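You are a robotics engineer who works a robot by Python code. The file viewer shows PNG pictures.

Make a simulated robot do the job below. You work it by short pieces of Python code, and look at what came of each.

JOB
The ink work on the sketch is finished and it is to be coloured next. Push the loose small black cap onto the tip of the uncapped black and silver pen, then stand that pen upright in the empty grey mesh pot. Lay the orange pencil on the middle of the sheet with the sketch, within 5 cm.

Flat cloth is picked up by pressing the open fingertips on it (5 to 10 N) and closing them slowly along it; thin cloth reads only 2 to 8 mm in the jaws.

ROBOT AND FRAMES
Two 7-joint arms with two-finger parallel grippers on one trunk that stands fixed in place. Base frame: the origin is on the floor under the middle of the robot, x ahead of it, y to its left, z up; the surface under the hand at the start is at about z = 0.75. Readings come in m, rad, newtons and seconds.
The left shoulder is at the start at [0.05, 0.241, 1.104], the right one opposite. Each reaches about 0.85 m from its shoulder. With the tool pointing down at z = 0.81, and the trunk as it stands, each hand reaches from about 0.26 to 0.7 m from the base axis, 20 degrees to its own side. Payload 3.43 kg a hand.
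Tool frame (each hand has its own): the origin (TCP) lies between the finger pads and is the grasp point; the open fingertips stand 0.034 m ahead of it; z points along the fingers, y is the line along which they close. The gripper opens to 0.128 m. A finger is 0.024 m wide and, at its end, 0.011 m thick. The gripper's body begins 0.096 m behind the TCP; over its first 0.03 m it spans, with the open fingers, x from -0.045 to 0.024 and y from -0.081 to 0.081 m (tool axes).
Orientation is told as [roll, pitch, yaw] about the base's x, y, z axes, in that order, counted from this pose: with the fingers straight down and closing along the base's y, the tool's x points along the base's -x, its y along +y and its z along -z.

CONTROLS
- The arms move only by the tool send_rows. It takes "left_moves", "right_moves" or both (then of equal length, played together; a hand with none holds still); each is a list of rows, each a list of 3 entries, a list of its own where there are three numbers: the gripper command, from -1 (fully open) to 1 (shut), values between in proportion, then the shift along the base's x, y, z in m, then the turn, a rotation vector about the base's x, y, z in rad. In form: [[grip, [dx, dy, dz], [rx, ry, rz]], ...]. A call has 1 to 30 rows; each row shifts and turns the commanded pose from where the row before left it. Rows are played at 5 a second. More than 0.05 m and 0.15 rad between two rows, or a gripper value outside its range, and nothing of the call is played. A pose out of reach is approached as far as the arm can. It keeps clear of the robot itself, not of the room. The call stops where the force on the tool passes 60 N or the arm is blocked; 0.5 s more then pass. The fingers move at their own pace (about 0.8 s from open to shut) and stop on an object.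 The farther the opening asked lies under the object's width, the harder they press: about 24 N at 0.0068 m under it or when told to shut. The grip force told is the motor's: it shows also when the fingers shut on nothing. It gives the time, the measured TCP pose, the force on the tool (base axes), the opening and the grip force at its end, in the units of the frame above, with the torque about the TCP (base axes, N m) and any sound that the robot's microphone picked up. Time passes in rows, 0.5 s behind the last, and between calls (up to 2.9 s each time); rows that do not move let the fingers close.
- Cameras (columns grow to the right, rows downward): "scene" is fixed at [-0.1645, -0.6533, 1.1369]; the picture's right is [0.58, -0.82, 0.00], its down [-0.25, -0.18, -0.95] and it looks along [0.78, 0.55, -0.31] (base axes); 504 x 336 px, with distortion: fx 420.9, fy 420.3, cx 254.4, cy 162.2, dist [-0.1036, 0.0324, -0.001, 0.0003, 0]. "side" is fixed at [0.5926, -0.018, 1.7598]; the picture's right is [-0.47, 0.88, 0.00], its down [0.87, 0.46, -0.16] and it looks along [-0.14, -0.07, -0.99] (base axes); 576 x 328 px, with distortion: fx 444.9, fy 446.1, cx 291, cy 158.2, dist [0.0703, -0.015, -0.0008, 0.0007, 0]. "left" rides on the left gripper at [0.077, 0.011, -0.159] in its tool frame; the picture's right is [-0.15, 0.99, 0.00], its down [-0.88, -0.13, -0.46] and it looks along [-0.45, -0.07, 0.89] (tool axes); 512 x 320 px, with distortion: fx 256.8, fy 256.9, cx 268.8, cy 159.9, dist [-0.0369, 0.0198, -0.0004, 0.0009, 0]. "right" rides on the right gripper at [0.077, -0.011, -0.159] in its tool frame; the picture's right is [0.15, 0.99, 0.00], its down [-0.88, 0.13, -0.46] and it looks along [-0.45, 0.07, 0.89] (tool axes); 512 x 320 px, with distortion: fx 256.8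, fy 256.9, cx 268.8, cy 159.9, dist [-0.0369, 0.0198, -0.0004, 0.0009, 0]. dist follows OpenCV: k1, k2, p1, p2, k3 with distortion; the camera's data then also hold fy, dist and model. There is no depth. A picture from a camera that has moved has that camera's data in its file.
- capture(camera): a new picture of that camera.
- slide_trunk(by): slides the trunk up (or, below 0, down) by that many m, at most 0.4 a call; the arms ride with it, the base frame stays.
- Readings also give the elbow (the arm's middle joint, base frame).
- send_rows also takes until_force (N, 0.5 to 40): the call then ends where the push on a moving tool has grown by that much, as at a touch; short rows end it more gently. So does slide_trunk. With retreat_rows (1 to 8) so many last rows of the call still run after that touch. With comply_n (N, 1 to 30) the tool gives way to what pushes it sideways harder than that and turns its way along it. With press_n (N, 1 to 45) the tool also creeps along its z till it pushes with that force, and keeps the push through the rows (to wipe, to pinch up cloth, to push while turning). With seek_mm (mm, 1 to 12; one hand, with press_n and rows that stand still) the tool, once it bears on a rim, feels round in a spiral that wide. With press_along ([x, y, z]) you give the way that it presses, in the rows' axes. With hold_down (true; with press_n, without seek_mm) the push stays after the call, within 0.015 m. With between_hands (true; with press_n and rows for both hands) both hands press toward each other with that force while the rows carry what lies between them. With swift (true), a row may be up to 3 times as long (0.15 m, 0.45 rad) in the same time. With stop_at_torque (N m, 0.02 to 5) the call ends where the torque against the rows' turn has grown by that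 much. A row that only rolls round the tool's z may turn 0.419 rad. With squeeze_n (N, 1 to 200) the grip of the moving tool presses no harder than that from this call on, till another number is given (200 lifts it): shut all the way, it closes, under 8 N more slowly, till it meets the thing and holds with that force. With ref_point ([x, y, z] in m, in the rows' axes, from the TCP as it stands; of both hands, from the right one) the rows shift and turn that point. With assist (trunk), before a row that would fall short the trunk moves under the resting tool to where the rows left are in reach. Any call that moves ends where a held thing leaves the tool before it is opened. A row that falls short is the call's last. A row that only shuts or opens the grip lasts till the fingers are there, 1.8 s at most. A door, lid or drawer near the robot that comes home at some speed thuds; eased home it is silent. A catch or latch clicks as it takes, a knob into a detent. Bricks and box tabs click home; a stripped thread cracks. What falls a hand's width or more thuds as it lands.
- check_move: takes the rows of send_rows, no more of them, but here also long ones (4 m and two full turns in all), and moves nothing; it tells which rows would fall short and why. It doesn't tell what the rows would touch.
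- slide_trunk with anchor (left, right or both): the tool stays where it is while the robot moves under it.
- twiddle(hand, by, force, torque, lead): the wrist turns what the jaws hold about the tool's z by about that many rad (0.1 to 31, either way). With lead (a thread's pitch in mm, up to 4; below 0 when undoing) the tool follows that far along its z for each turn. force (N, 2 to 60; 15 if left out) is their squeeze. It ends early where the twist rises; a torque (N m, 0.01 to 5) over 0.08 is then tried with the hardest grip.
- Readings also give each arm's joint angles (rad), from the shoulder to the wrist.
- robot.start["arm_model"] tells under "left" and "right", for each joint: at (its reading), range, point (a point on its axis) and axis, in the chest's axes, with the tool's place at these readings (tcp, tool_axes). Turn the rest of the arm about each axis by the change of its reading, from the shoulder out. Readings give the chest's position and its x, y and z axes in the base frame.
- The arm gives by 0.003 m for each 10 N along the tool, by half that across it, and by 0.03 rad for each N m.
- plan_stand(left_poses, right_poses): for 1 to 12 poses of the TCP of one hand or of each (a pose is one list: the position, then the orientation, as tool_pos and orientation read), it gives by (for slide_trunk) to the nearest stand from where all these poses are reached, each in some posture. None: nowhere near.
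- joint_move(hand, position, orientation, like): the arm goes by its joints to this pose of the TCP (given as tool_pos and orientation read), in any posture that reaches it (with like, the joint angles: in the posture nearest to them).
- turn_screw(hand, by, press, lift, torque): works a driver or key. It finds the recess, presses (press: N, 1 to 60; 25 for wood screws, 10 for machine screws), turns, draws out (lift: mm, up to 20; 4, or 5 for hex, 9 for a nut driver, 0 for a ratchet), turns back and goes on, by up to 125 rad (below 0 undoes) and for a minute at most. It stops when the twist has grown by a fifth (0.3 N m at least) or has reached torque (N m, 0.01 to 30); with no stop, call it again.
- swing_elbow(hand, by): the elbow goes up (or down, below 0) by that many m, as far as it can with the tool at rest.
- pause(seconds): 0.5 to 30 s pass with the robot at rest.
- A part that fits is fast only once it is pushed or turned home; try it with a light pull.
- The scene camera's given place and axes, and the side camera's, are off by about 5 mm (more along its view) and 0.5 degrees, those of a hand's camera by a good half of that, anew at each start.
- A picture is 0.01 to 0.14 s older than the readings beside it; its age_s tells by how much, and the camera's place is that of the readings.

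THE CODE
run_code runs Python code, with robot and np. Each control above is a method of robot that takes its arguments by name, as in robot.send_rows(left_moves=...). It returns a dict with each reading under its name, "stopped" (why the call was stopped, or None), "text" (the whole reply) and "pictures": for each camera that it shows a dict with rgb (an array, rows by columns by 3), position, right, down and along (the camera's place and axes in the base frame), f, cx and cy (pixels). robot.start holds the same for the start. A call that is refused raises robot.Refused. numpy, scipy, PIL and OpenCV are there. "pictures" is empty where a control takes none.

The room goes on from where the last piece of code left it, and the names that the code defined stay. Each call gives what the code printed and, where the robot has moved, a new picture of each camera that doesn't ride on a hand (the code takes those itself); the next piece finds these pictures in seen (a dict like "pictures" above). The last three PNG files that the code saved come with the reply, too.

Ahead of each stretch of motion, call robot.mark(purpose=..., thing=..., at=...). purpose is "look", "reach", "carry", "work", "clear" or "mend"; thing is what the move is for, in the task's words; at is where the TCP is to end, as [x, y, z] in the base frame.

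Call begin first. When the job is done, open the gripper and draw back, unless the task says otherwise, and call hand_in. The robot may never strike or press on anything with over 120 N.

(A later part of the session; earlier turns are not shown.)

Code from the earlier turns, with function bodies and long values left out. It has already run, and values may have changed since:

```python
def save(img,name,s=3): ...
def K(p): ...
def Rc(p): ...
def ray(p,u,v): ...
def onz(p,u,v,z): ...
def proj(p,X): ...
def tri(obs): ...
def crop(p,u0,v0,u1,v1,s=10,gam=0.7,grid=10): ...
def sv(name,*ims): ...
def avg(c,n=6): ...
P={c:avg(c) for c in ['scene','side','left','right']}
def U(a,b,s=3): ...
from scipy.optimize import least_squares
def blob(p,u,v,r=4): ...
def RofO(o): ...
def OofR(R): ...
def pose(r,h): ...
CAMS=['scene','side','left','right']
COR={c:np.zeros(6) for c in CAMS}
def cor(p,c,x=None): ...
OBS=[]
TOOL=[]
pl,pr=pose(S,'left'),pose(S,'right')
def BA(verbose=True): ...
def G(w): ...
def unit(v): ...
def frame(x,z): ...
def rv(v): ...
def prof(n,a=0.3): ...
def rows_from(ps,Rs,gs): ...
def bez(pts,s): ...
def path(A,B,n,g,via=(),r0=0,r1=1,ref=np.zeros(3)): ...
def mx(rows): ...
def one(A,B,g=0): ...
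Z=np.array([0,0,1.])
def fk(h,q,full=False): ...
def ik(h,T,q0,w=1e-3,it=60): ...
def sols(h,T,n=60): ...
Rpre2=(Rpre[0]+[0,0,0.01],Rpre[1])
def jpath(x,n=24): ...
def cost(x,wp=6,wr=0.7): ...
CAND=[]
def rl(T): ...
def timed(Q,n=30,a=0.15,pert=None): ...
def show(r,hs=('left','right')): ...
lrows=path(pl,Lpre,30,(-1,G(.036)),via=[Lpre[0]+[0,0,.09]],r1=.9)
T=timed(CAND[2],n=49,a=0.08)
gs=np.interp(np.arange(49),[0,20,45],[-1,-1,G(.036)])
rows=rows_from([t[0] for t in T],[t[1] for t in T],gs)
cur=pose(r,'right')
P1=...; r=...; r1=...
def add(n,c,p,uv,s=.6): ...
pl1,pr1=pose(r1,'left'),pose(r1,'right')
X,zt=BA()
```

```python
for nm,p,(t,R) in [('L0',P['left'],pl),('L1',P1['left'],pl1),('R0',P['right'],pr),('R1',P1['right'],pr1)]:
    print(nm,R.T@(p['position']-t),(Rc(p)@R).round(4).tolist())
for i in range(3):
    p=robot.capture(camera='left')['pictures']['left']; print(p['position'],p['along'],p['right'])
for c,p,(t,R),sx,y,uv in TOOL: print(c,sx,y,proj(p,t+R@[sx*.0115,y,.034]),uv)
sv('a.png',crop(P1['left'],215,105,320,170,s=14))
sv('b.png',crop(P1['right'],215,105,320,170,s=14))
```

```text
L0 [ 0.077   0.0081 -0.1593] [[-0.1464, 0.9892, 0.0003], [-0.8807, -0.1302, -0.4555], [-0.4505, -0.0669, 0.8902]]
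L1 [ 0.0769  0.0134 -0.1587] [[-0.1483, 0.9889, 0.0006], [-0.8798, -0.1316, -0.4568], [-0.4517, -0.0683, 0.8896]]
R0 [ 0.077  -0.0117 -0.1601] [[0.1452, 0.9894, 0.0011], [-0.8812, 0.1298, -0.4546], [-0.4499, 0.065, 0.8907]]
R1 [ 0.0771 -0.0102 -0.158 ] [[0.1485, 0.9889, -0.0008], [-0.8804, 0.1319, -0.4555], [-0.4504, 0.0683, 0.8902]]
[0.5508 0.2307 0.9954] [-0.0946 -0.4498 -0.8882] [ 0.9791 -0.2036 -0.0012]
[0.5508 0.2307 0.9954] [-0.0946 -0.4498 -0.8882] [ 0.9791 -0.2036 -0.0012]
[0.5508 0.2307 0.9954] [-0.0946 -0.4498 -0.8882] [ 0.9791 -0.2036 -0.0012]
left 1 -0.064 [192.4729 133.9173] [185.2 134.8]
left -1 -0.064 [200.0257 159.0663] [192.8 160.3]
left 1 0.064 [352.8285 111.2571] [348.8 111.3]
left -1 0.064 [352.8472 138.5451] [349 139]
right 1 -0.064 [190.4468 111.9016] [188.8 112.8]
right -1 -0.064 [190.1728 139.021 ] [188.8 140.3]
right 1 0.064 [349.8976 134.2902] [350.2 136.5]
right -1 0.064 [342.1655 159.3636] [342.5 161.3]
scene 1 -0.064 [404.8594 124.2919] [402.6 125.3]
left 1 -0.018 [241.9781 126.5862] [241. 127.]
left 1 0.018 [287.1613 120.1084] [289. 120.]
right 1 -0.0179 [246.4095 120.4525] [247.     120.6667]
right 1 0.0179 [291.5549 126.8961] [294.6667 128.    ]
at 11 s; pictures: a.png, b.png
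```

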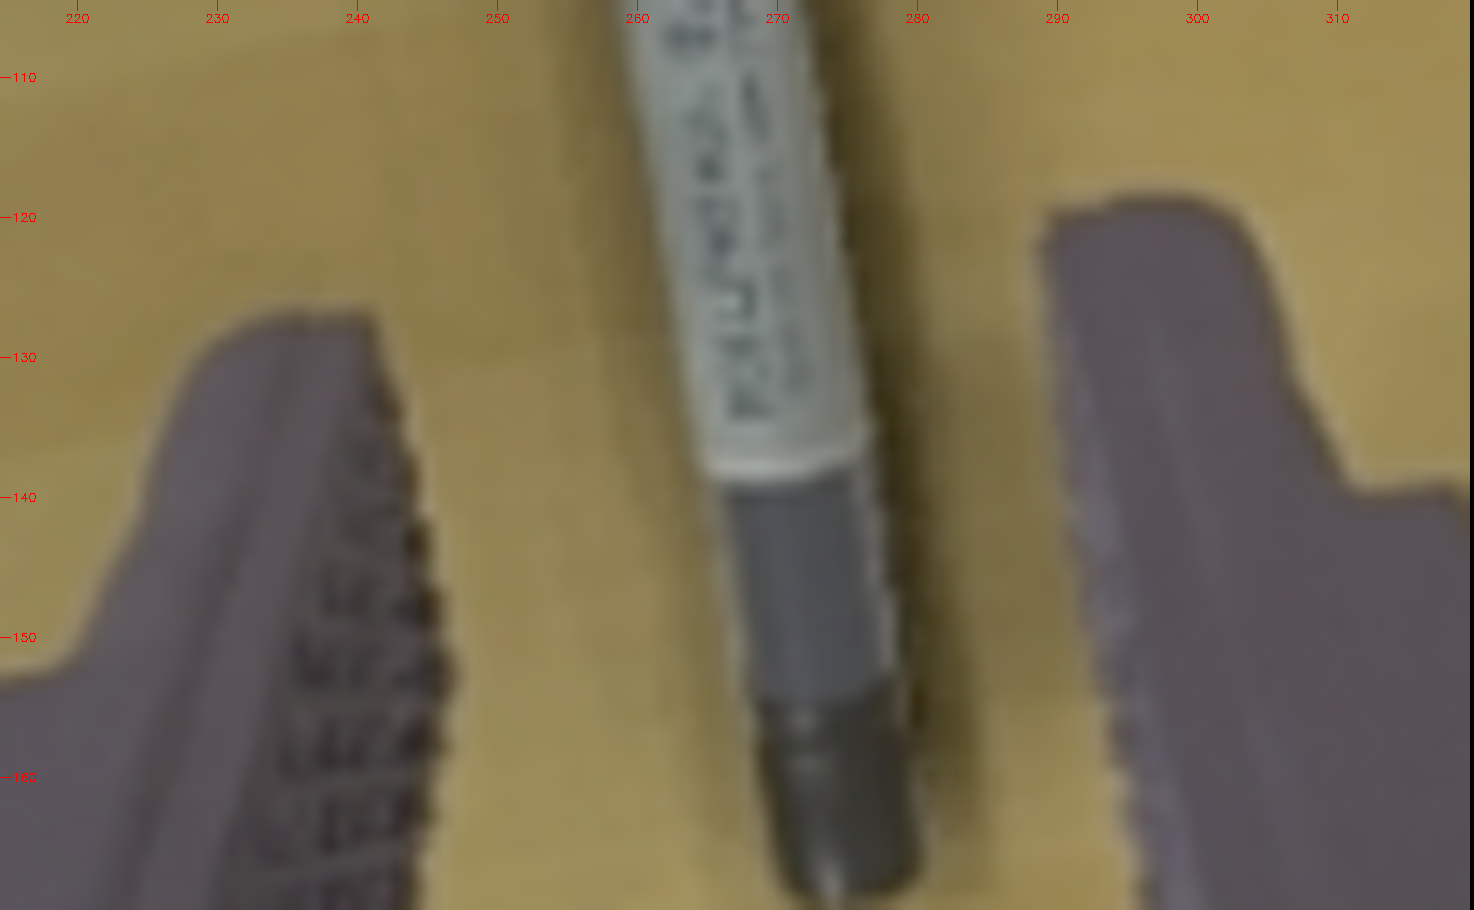

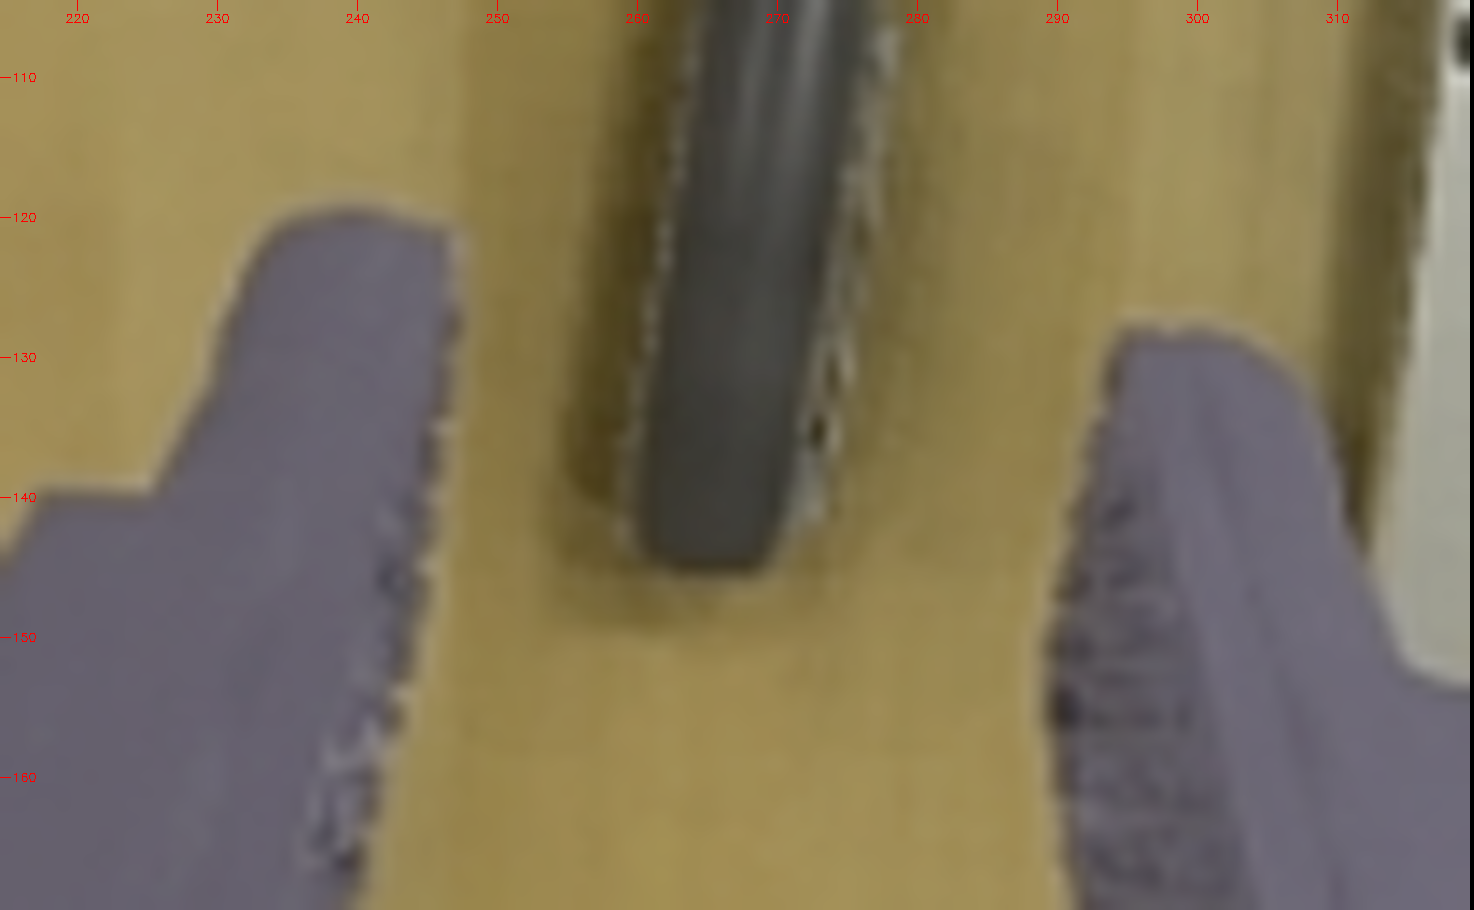

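```python
MOUNT={'left':(np.array([.077,.011,-.159]),Rc(dict(right=[-.1473,.989,.0005],down=[-.8803,-.1309,-.456],along=[-.451,-.0676,.89]))),
       'right':(np.array([.077,-.011,-.159]),Rc(dict(right=[.1473,.989,0],down=[-.8808,.1309,-.455],along=[-.450,.0667,.8905])))}
def tie(p,c,T):
    t,R=T; p['given']=p.get('given',np.array(p['position'])); p['position']=t+R@MOUNT[c][0]; p['right'],p['down'],p['along']=MOUNT[c][1]@R.T; p['T']=T; return p
tie(P['left'],'left',pl);tie(P['right'],'right',pr);tie(P1['left'],'left',pl1);tie(P1['right'],'right',pr1)
TOOL[-4]=TOOL[-4][:5]+(np.array((241.3,126.8)),); TOOL[-3]=TOOL[-3][:5]+(np.array((288.8,119.6)),)
TOOL[-2]=TOOL[-2][:5]+(np.array((246.7,120.8)),); TOOL[-1]=TOOL[-1][:5]+(np.array((294.3,127.8)),)
def BA(verbose=True):
    names=sorted({o[0] for o in OBS})
    X0=[tri([(cor(o[2],o[1]),*o[3]) for o in OBS if o[0]==n])[0] for n in names]
    hp=list({id(o[2]) for o in OBS if o[1] in('left','right')}); nh=len(hp)
    x0=np.concatenate([np.concatenate([COR[c] for c in CAMS]),[.0115,.75,.001],np.zeros(6*nh),np.ravel(X0)])
    def f(x,rep=False):
        C={c:x[6*i:6*i+6] for i,c in enumerate(CAMS)}; w,zt,dy=x[24:27]; N=dict(zip(hp,x[27:27+6*nh].reshape(-1,6))); Xs=dict(zip(names,x[27+6*nh:].reshape(-1,3)))
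        r=[]; cache={}; rp={}
        def cp(p,c):
            if id(p) not in cache:
                q=p
                if id(p) in N: q=tie(dict(p),c,(p['T'][0]+N[id(p)][:3],rv(N[id(p)][3:])@p['T'][1]))
                cache[id(p)]=cor(q,c,C[c])
            return cache[id(p)]
        for c in CAMS:
            k=1 if c in('scene','side') else .6
            r+=list(C[c]/(k*np.array([.004,.004,.006,.006,.006,.006])))
        for v in N.values(): r+=list(v/np.array([.0005]*3+[.0015]*3))
        for n,c,p,uv,s in OBS:
            e=proj(cp(p,c),Xs[n])-uv; r+=list(e/s); rp.setdefault(n,[]).append((c,e.round(1).tolist()))
        for c,p,(t,R),sx,y,uv in TOOL:
            e=proj(cor(p,c,C[c]),t+R@[sx*w,y+np.sign(y)*dy,.034])-uv; r+=list(e/.5); rp.setdefault('tool',[]).append((c,e.round(1).tolist()))
        for n in names:
            if n.startswith(('sh','mark')): r.append((Xs[n][2]-zt-.0002)/.0003)
        r.append((w-.0115)/.001)
        return (rp,Xs) if rep else np.array(r)
    s=least_squares(f,x0,x_scale=1e-3,loss='soft_l1',max_nfev=30)
    cov=np.linalg.inv(s.jac.T@s.jac)
    rp,Xs=f(s.x,True)
    for i,c in enumerate(CAMS): COR[c]=s.x[6*i:6*i+6].copy()
    if verbose:
        print('cost',s.cost,len(s.fun),'w,zt,dy',s.x[24:27],np.sqrt(np.diag(cov))[24:27])
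        for c in CAMS: print(c,COR[c].round(4))
        for n in rp: print(n,Xs.get(n),rp[n])
    return Xs,s.x[25]
X,zt=BA()
for n,c,uv,z in [('pentip','left',(252.7,23.3),zt+.0055),('penend','left',(274.9,167.3),zt+.0055),('capmouth','right',(271,99.2),zt+.0055),('capend','right',(264.6,144.3),zt+.0055)]: print(n,onz(cor(P1[c],c),*uv,z))
```

```text
cost 27.613762558331636 220 w,zt,dy [0.0116 0.7517 0.0008] [0.0002 0.0013 0.0003]
scene [ 0.0036 -0.0006  0.003  -0.0038 -0.0019 -0.0056]
side [ 0.0001  0.0018 -0.0035  0.0017 -0.0001 -0.004 ]
left [ 0.0017 -0.0013  0.0018  0.0045 -0.0003 -0.0006]
right [ 0.0001 -0.0005 -0.0009 -0.0018  0.0025  0.0042]
holeA [ 0.5119 -0.32    0.7534] [('left', [-0.1, 0.2]), ('right', [-0.0, -0.1]), ('side', [0.2, 0.2]), ('scene', [-0.0, 0.1])]
holeB [0.5178 0.0676 0.7541] [('left', [-0.0, 0.2]), ('side', [-0.1, -0.1]), ('scene', [-0.1, 0.0]), ('left', [-0.1, -0.1])]
scrR [ 0.4212 -0.2096  0.7573] [('left', [0.2, -0.1]), ('right', [-0.1, -0.1]), ('side', [-0.4, -0.2]), ('scene', [0.7, -0.2]), ('right', [0.2, -0.1])]
scrL [0.4221 0.0145 0.7556] [('left', [0.1, -0.3]), ('side', [-0.0, 0.2]), ('scene', [0.7, -0.1])]
scrL2 [0.6199 0.0139 0.7584] [('left', [-0.1, 0.0]), ('side', [0.2, 0.1]), ('right', [-0.0, -0.1])]
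scrR2 [ 0.6189 -0.2114  0.7589] [('left', [0.0, 0.0]), ('side', [-0.0, -0.0])]
penciltip [ 0.3614 -0.3492  0.7549] [('right', [-0.3, -0.1]), ('side', [0.7, -1.1]), ('scene', [-1.1, 0.0]), ('right', [-0.5, 2.7])]
pencilend [ 0.5296 -0.3484  0.7552] [('right', [-0.1, -0.5]), ('side', [-0.6, 0.1]), ('scene', [-0.8, -0.1]), ('left', [0.1, 0.3])]
pentip [0.5375 0.2361 0.7563] [('left', [0.4, 0.0]), ('side', [-0.6, 0.3]), ('scene', [-2.0, 0.2]), ('left', [0.0, 0.1])]
penend [0.5295 0.1007 0.7577] [('left', [-0.1, 0.2]), ('side', [-0.4, -0.2]), ('scene', [-1.1, -0.1]), ('left', [0.0, -0.1])]
capmouth [ 0.4157 -0.2598  0.7564] [('left', [-0.2, 0.2]), ('right', [0.3, 0.3]), ('side', [0.0, -0.4]), ('scene', [0.2, 0.9]), ('right', [0.1, 0.0])]
capend [ 0.4608 -0.2644  0.7578] [('left', [0.2, 0.3]), ('right', [-0.0, -0.0]), ('side', [-0.7, -0.1]), ('scene', [-0.2, -0.2]), ('right', [0.0, -0.2])]
sh1 [ 0.4566 -0.2007  0.7519] [('left', [0.9, -0.3]), ('right', [-0.7, -0.3]), ('side', [-0.2, 0.0])]
sh2 [0.4561 0.0041 0.7519] [('left', [-0.8, -0.1]), ('right', [-0.3, 0.6]), ('side', [0.7, 0.3]), ('scene', [-1.0, -0.1])]
sh3 [0.7526 0.0033 0.7519] [('left', [-0.9, 0.2]), ('side', [0.2, 0.4]), ('scene', [-0.6, 0.0])]
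sh4 [ 0.7533 -0.2011  0.7519] [('side', [0.0, -0.2]), ('scene', [1.7, 0.4]), ('right', [1.3, 0.3])]
holeC [ 0.7748 -0.3175  0.7538] [('side', [0.1, 0.0]), ('scene', [0.1, -0.0])]
markInk [ 0.4493 -0.0375  0.7518] [('right', [0.1, -0.1]), ('right', [0.1, 0.1]), ('left', [-0.3, 0.3]), ('side', [0.2, -0.0])]
railend [ 0.4017 -0.2096  0.7567] [('right', [-0.3, 0.1]), ('right', [0.2, 0.2]), ('left', [0.0, -0.2]), ('side', [0.3, -0.1])]
tool None [('left', [-0.2, -0.1]), ('left', [0.3, -0.1]), ('left', [-0.0, 0.0]), ('left', [-0.0, 0.1]), ('right', [-0.1, -0.0]), ('right', [-0.4, -0.3]), ('right', [0.0, -0.2]), ('right', [-0.2, 0.1]), ('scene', [-0.0, 0.1]), ('left', [-0.0, -0.2]), ('left', [0.2, 0.1]), ('right', [0.8, 0.4]), ('right', [0.0, 0.2])]
pentip [0.5376 0.2362 0.7572]
penend [0.5295 0.1002 0.7572]
capmouth [ 0.4157 -0.2602  0.7572]
capend [ 0.4612 -0.2647  0.7572]
at 11 s; pictures: none, as the robot has not moved
```

```python
ZT=0.751
pe=np.array([.5295,.1003,0]); pt=np.array([.5376,.2362,0]); cm=np.array([.4157,-.2600,0]); ce=np.array([.4610,-.2646,0])
pd=unit(pt-pe); cd=unit(cm-ce)
RLg=frame(pd,-Z); pg=pe+pd*0.058; pg[2]=ZT+0.0012+0.034
TH=np.radians(6)
RRg=frame(cd,-Z*np.cos(TH)+cd*np.sin(TH))
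cg=ce+cd*0.019+[0,.0007,0]; cg[2]=ZT+0.0010+0.0115*np.sin(TH); cg=cg-RRg[:,2]*0.034
L=path(pl1,(pg,RLg),10,G(.036),r1=.7); R_=path(pr1,(cg,RRg),10,G(.036),r1=.7)
robot.mark(purpose='reach',thing='small black cap (right hand) and uncapped pen (left hand)',at=cg.tolist())
r=robot.send_rows(left_moves=L,right_moves=R_,until_force=3); show(r); print(pg,cg)
r2=r
P2={c:tie(avg(c),c,pose(r,c)) for c in ['left','right']}
sv('a.png',crop(P2['left'],215,10,320,200,s=5),crop(P2['right'],215,80,320,180,s=9))
```

```text
t 13.7 stopped None
left [0.5326 0.1596 0.7853] [ 0.006  0.002 -1.629] F [-0.7, -0.1, 0.4] T [-0.04, -0.01, -0.02] w 0.036 gf 0.1 q [ 1.36  0.51 -1.52  1.38  1.4  -1.48 -0.76]
right [ 0.4456 -0.2624  0.7848] [ 0.002  0.112 -0.099] F [-0.2, 0.0, -0.6] T [0.02, 0.01, 0.0] w 0.0357 gf 0.1 q [ 1.18  0.88 -1.32  1.71  1.41 -1.62  0.9 ]
  > left joints allow a turn about the tool's z of: [2.269, -3.84]
  > right joints allow a turn about the tool's z of: [2.094, -3.84]
[0.533  0.1582 0.7862] [ 0.4456 -0.2623  0.787 ]
at 14 s; pictures: scene, side, a.png
```

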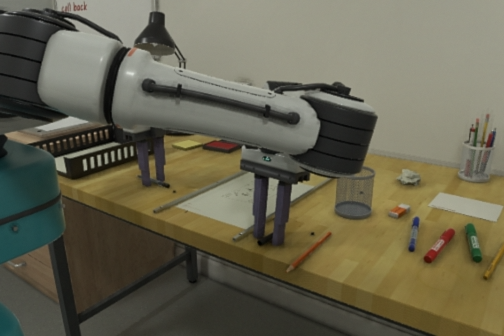

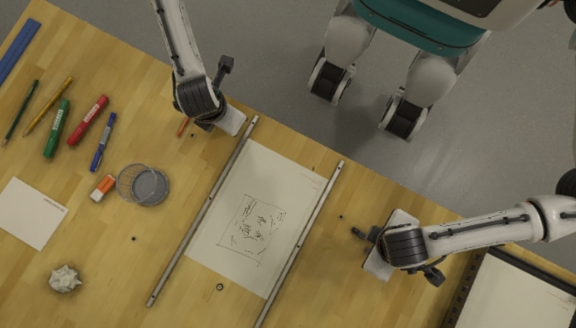

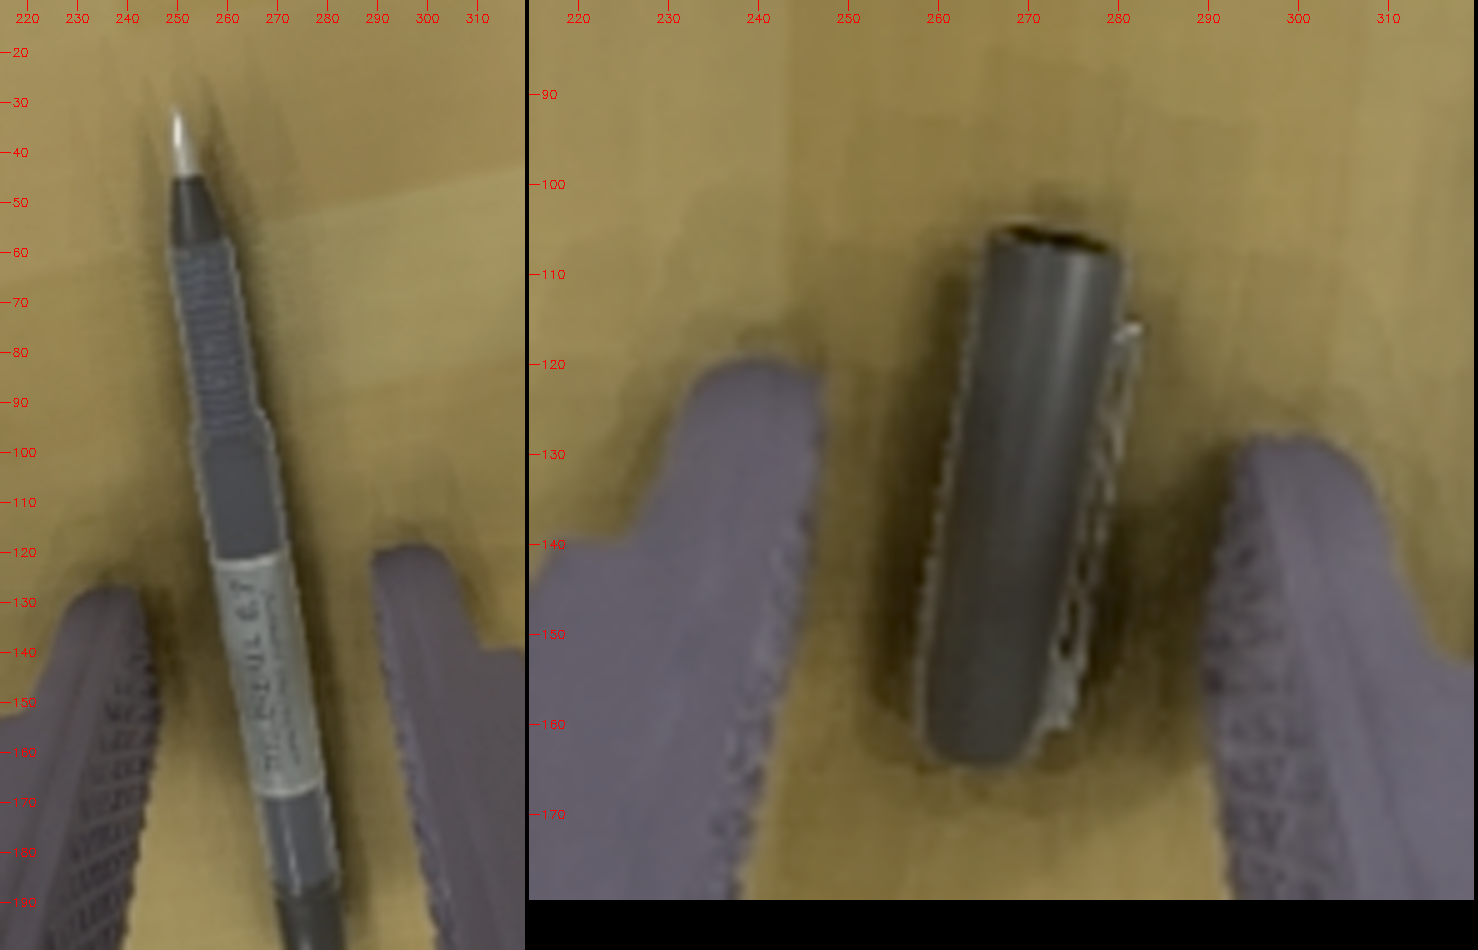

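```python
z3=[0,0,0]
robot.mark(purpose='reach',thing='grip the small black cap and the pen',at=cg.tolist())
rows=[[G(.02),z3,z3],[1,z3,z3]]
r=robot.send_rows(left_moves=rows,right_moves=rows); show(r); r3=r
P3={c:tie(avg(c),c,pose(r,c)) for c in ['left','right']}
sv('a.png',crop(P3['left'],215,10,320,200,s=5),crop(P3['right'],215,80,320,180,s=9))
```

```text
t 14.9 stopped None
left [0.5325 0.1597 0.7852] [ 0.006  0.002 -1.629] F [-0.2, 0.3, 1.0] T [-0.02, 0.02, -0.01] w 0.0108 gf 23.8 q [ 1.36  0.51 -1.52  1.38  1.4  -1.48 -0.76]
right [ 0.4443 -0.2614  0.7861] [ 0.004  0.109 -0.099] F [0.2, -0.1, 0.0] T [0.01, 0.01, 0.05] w 0.0134 gf 24.2 q [ 1.18  0.88 -1.32  1.71  1.41 -1.62  0.9 ]
  > left joints allow a turn about the tool's z of: [2.269, -3.84]
  > right joints allow a turn about the tool's z of: [2.094, -3.84]
at 15 s; pictures: scene, side, a.png
```

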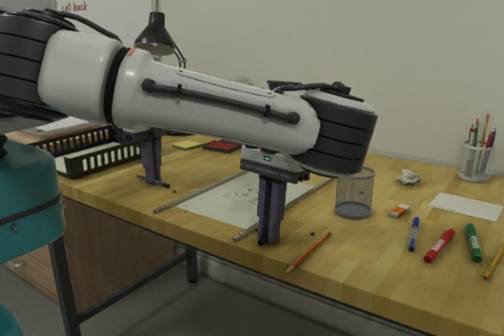

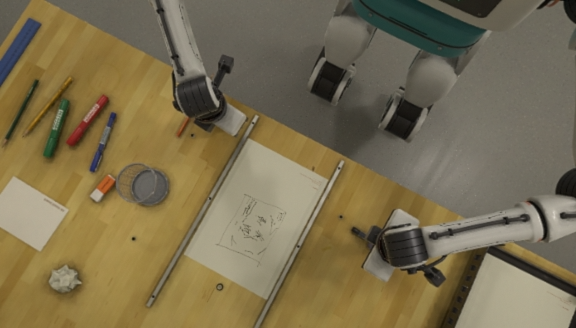

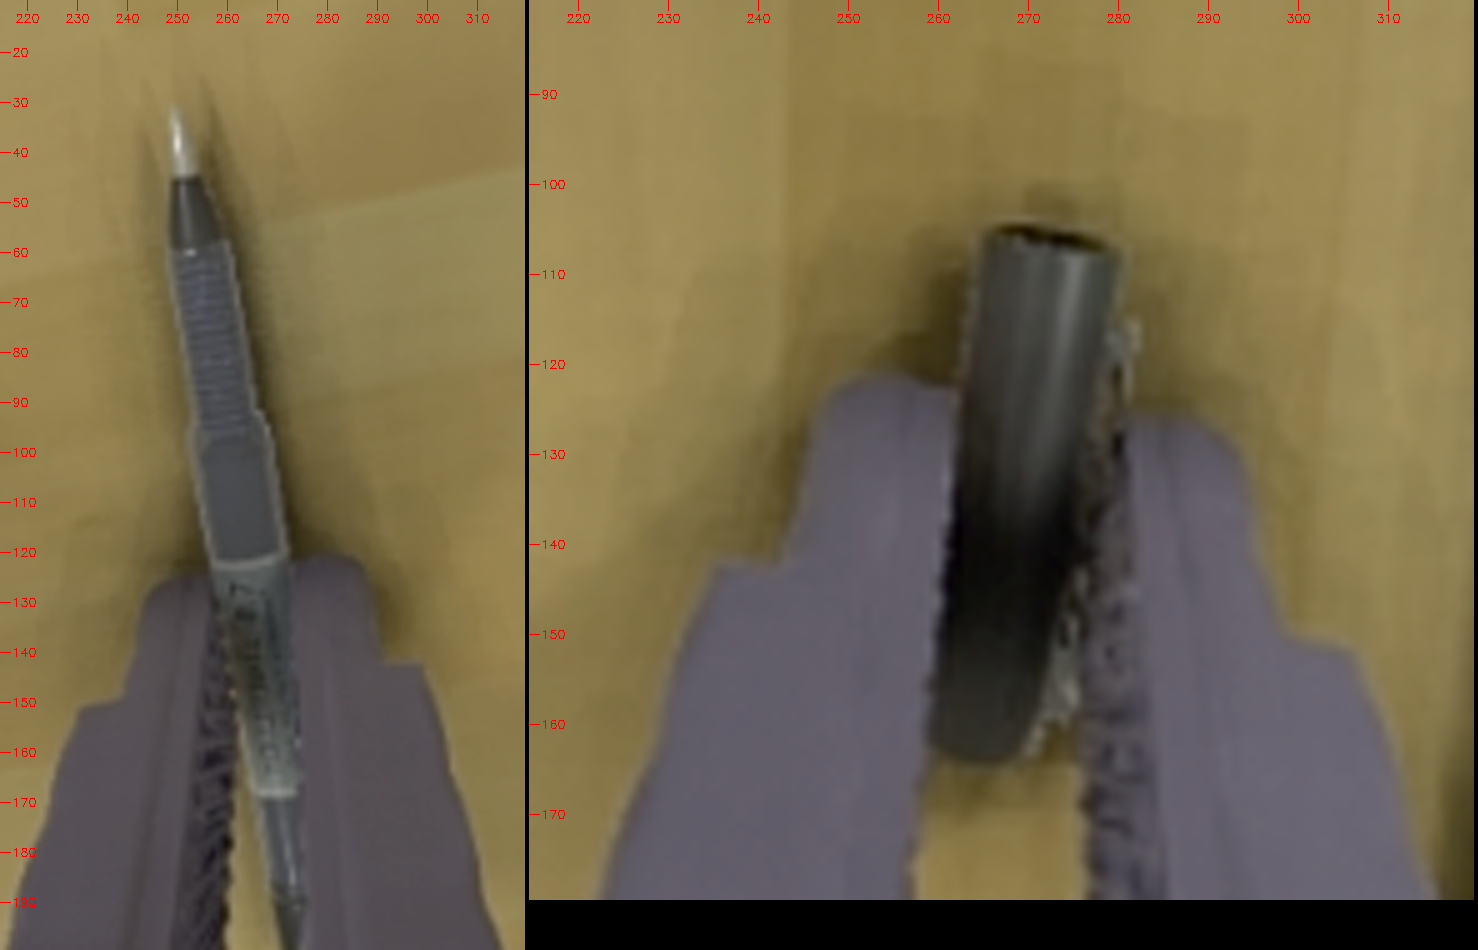

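```python
TL=(np.mean([pose(r2,'left')[0],pose(r3,'left')[0],pg],0),pose(r3,'left')[1]); TR=(np.mean([pose(r2,'right')[0],pose(r3,'right')[0],cg],0),pose(r3,'right')[1])
def loc(T,X_): return T[1].T@(X_-T[0])
def glob(T,x): return T[0]+T[1]@x
tie(P3['left'],'left',TL); tie(P3['right'],'right',TR)
tipL=loc(TL,onz(cor(P3['left'],'left'),249.4,31,.7562)); midL=loc(TL,onz(cor(P3['left'],'left'),264.6,121.5,.7562))
mouR=loc(TR,onz(cor(P3['right'],'right'),272,105.7,.7563)); endR=loc(TR,onz(cor(P3['right'],'right'),264.3,163.3,.7563))
dL=unit(tipL-midL); dR=unit(mouR-endR); print(tipL,dL,mouR,dR,np.linalg.norm(mouR-endR))
def align(dloc,dw,zw):
    A=frame(dloc,np.array([0,0,1.])-dloc*dloc[2]); B=frame(dw,unit(zw)); return B@A.T
a=np.radians(40); ax=np.array([1.,0,0]); M=np.array([0.52,-0.065,0.85])
RLm=align(dL,ax,[0,-np.sin(a),-np.cos(a)]); RRm=align(dR,-ax,[0,np.sin(a),-np.cos(a)])
Lm=(M-RLm@tipL,RLm); Rm=(M+ax*.011-RRm@mouR,RRm)
n=19
L=path(TL,Lm,n,1,via=[TL[0]+[0,0,.1],Lm[0]+[-.02,.05,.02]],r0=.06,r1=.97); R_=path(TR,Rm,n,1,via=[TR[0]+[0,0,.1],Rm[0]+[.035,-.05,.02]],r0=.06,r1=.97)
def play(T,rows):
    out=[T]
    for g,d,w in rows: out.append((out[-1][0]+d,rv(w)@out[-1][1]))
    return out
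for A,B in zip(play(TL,L),play(TR,R_)): print(glob(A,tipL),glob(A,tipL-dL*.136),glob(B,mouR))
print(mx(L),mx(R_),robot.check_move(left_moves=L,right_moves=R_)['text'])
```

```text
[ 0.0771 -0.0001  0.0295] [ 1.     -0.0043  0.002 ] [ 0.027  -0.0017  0.0328] [ 0.9939 -0.0201  0.1087] 0.04740574853282463
[0.5373 0.2362 0.7562] [0.53   0.1004 0.7562] [ 0.4147 -0.2606  0.7563]
[0.5373 0.2362 0.7589] [0.5299 0.1004 0.7589] [ 0.4148 -0.2605  0.759 ]
[0.5369 0.2356 0.7667] [0.5296 0.0998 0.7667] [ 0.4153 -0.2601  0.7668]
[0.538  0.2329 0.7774] [0.5266 0.0974 0.7788] [ 0.4174 -0.2579  0.7783]
[0.5422 0.2259 0.7886] [0.5188 0.0921 0.794 ] [ 0.4221 -0.2526  0.7918]
[0.5452 0.2143 0.8   ] [0.5081 0.0838 0.8094] [ 0.43   -0.2443  0.8054]
[0.5463 0.1982 0.8104] [0.4951 0.0729 0.8233] [ 0.4404 -0.2332  0.8178]
[0.5457 0.1788 0.8193] [0.4809 0.0603 0.835 ] [ 0.4526 -0.2202  0.8283]
[0.5437 0.1567 0.8269] [0.4659 0.0465 0.8445] [ 0.4657 -0.2055  0.8369]
[0.5406 0.1324 0.8332] [0.4509 0.0319 0.8518] [ 0.4794 -0.1896  0.8438]
[0.5368 0.1064 0.8384] [0.4361 0.0169 0.8572] [ 0.4928 -0.1728  0.849 ]
[0.5325 0.0794 0.8425] [0.4222 0.002  0.8607] [ 0.5055 -0.1556  0.8528]
[0.5282 0.052  0.8458] [ 0.4096 -0.0124  0.8624] [ 0.5168 -0.1383  0.8551]
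[0.5242 0.0248 0.8482] [ 0.3988 -0.0259  0.8625] [ 0.526  -0.1213  0.8562]
[ 0.5209 -0.0016  0.85  ] [ 0.3904 -0.0381  0.8611] [ 0.5326 -0.105   0.8561]
[ 0.5189 -0.0253  0.851 ] [ 0.385  -0.0481  0.8584] [ 0.5359 -0.0905  0.8551]
[ 0.5181 -0.0446  0.8516] [ 0.3826 -0.0552  0.8552] [ 0.536  -0.079   0.8536]
[ 0.5184 -0.0583  0.8517] [ 0.3824 -0.0597  0.8522] [ 0.5341 -0.0708  0.852 ]
[ 0.5195 -0.0636  0.8505] [ 0.3835 -0.0636  0.8505] [ 0.5319 -0.0664  0.8505]
[ 0.52  -0.065  0.85 ] [ 0.384 -0.065  0.85 ] [ 0.531 -0.065  0.85 ]
(np.float64(0.0213), np.float64(0.121)) (np.float64(0.0211), np.float64(0.051)) every row is in reach
at 15 s; pictures: scene, side
```

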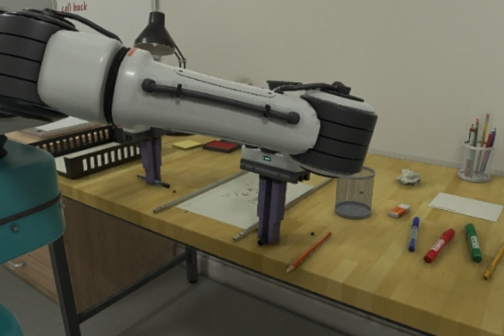

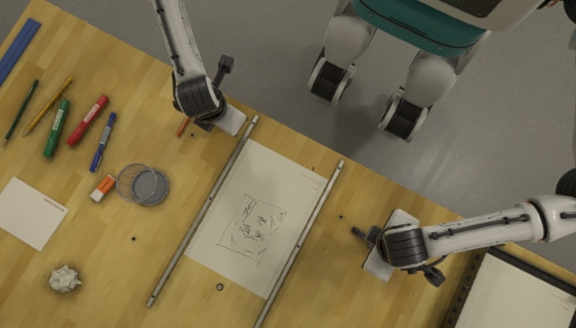

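```python
robot.mark(purpose='carry',thing='small black cap to the tip of the pen',at=Rm[0].tolist())
r=robot.send_rows(left_moves=L,right_moves=R_); show(r); r4=r; print(Lm[0],OofR(Lm[1]),Rm[0],OofR(Rm[1]))
P4={c:tie(avg(c),c,pose(r,c)) for c in ['left','right']}
save(P4['left']['rgb'],'a.png'); save(P4['right']['rgb'],'b.png')
```

```text
t 19.1 stopped None
left [ 0.4426 -0.0479  0.8719] [ 0.693  0.002 -3.14 ] F [-0.7, 0.3, 0.2] T [0.03, 0.01, -0.02] w 0.0108 gf 23.0 q [ 1.26  0.51 -1.34  1.77  1.58 -1.05 -1.99]
right [ 0.5612 -0.083   0.8746] [0.697 0.094 0.046] F [0.0, 0.1, 0.5] T [-0.03, -0.01, 0.0] w 0.0134 gf 24.0 q [ 1.23  0.48 -1.08  1.12  1.8  -1.45  0.53]
  > left joints allow a turn about the tool's z of: [0.873, -4.887]
  > right joints allow a turn about the tool's z of: [2.443, -3.491]
[ 0.4428 -0.0459  0.8723] [0.6981 0.0043 3.1396] [ 0.5615 -0.0832  0.8734] [0.6997 0.0964 0.0547]
at 19 s; pictures: scene, side, a.png, b.png
```

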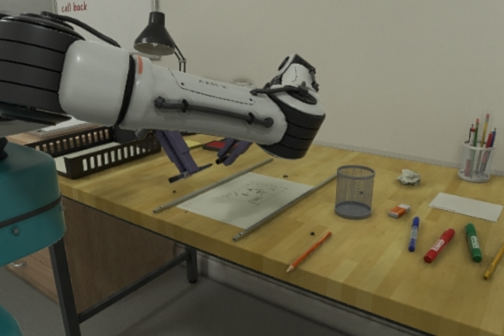

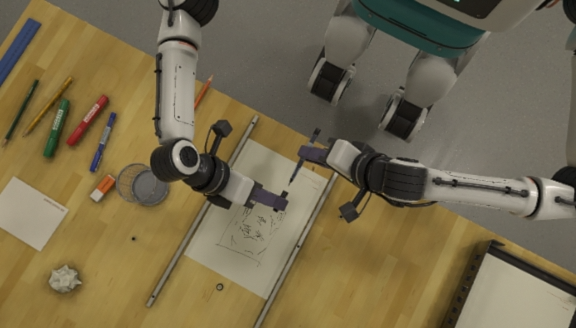

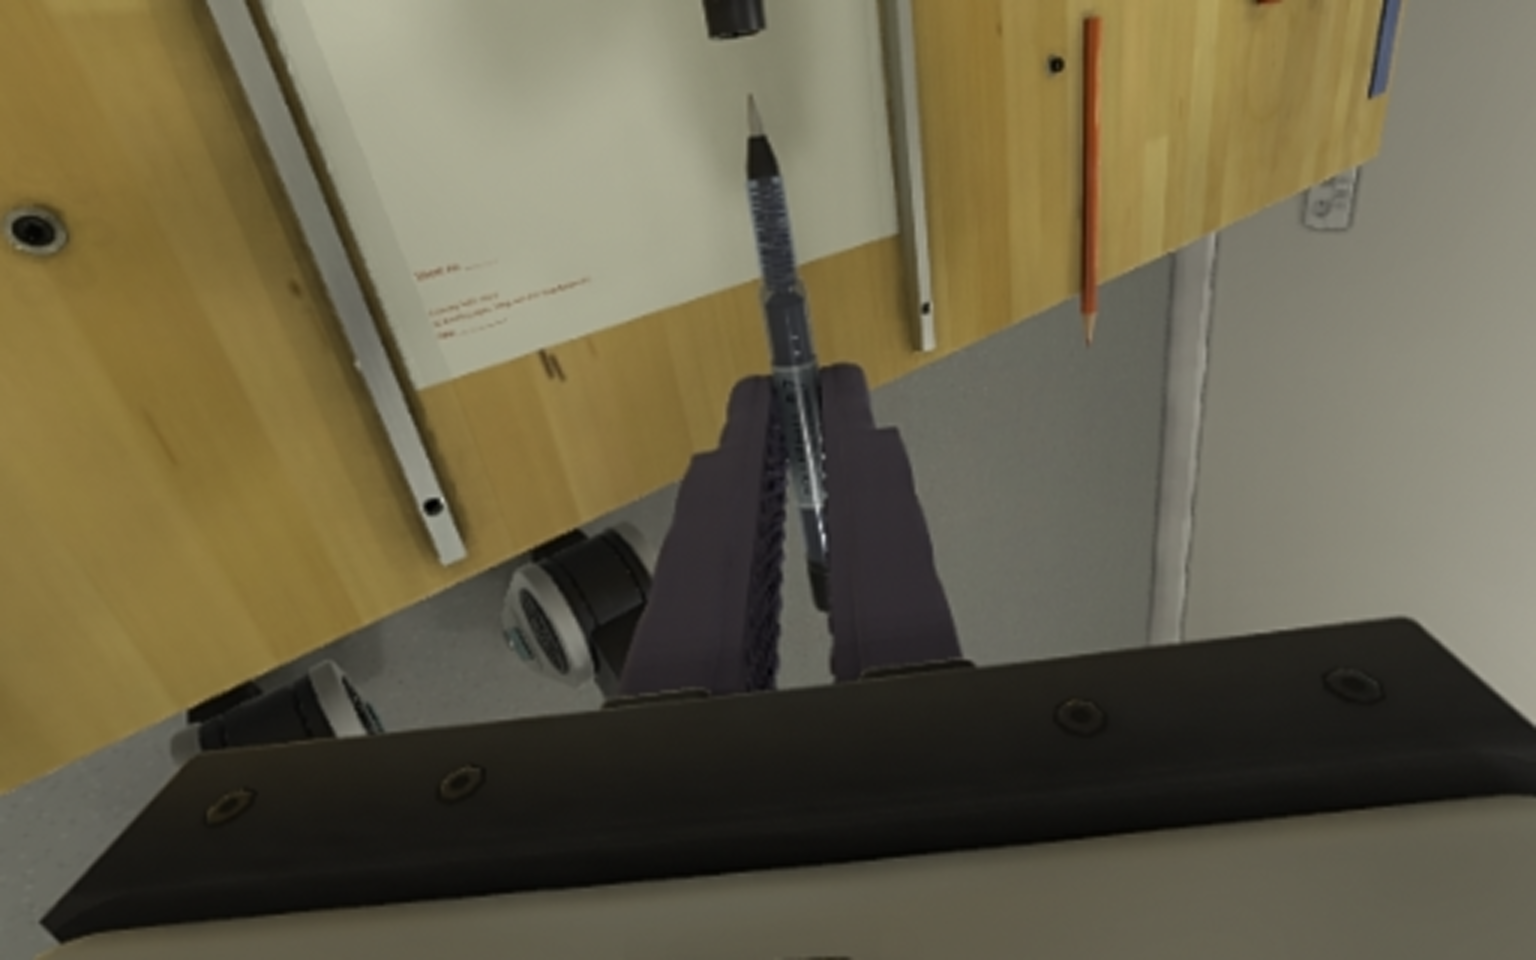

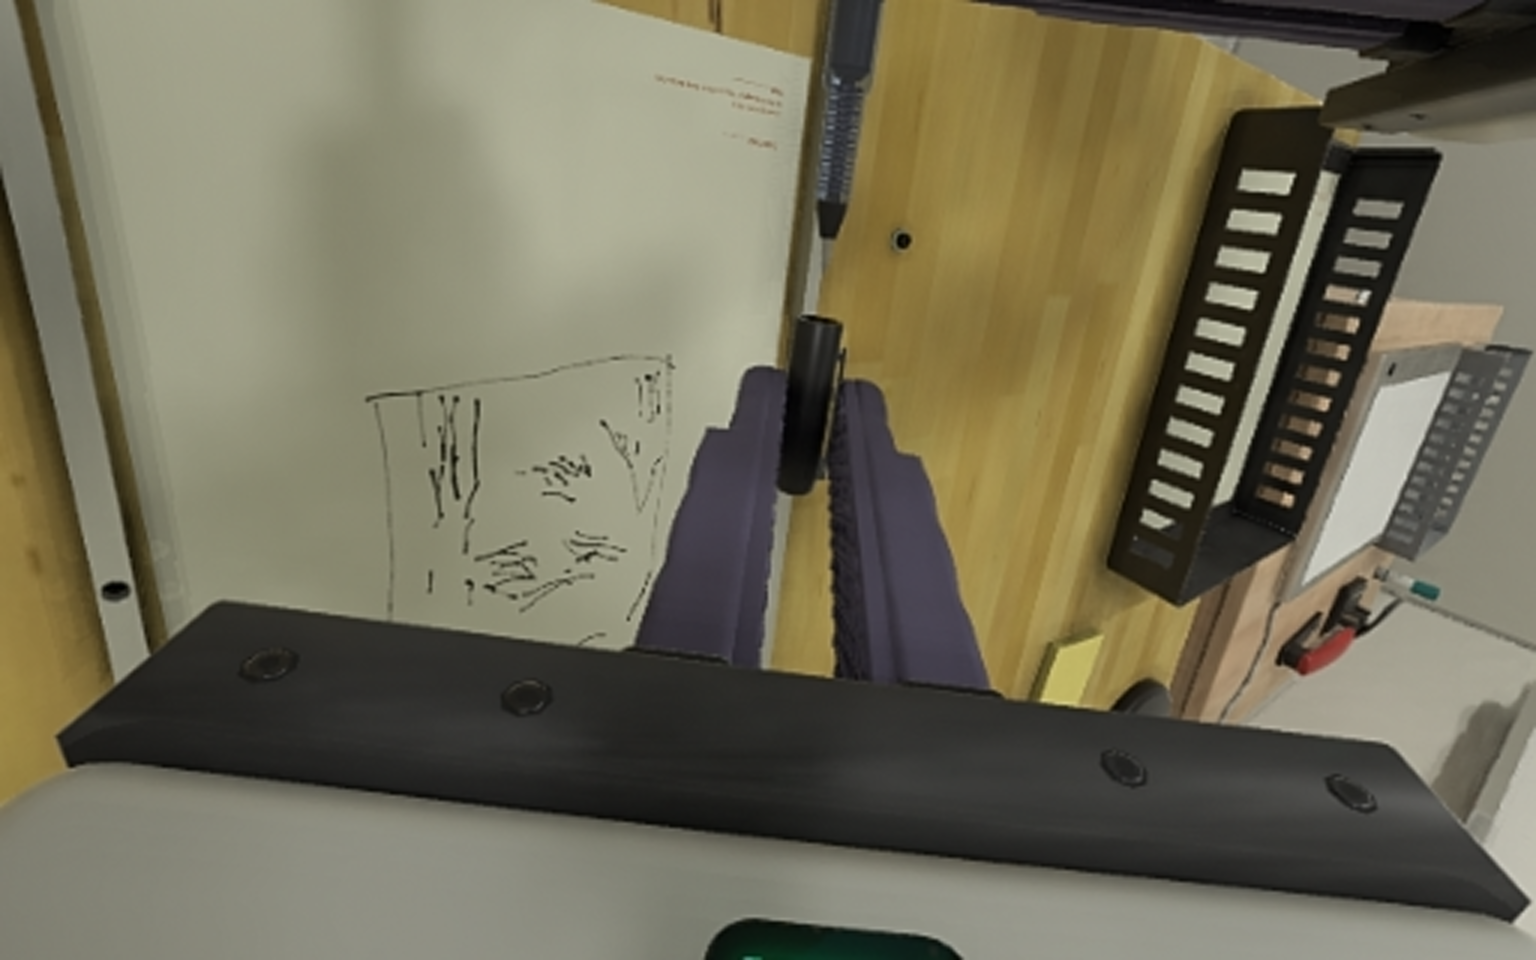

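```python
sv('a.png',crop(P4['left'],225,0,280,100,s=10,gam=.8,grid=5),crop(P4['right'],255,0,305,100,s=10,gam=.7,grid=5),crop(P4['right'],250,70,300,170,s=10,gam=.6,grid=5))
P4['side']=avg('side');P4['scene']=avg('scene')
sv('b.png',crop(P4['side'],255,120,335,220,s=8),crop(P4['scene'],160,135,260,200,s=9))
```

```text
at 19 s; pictures: a.png, b.png
```

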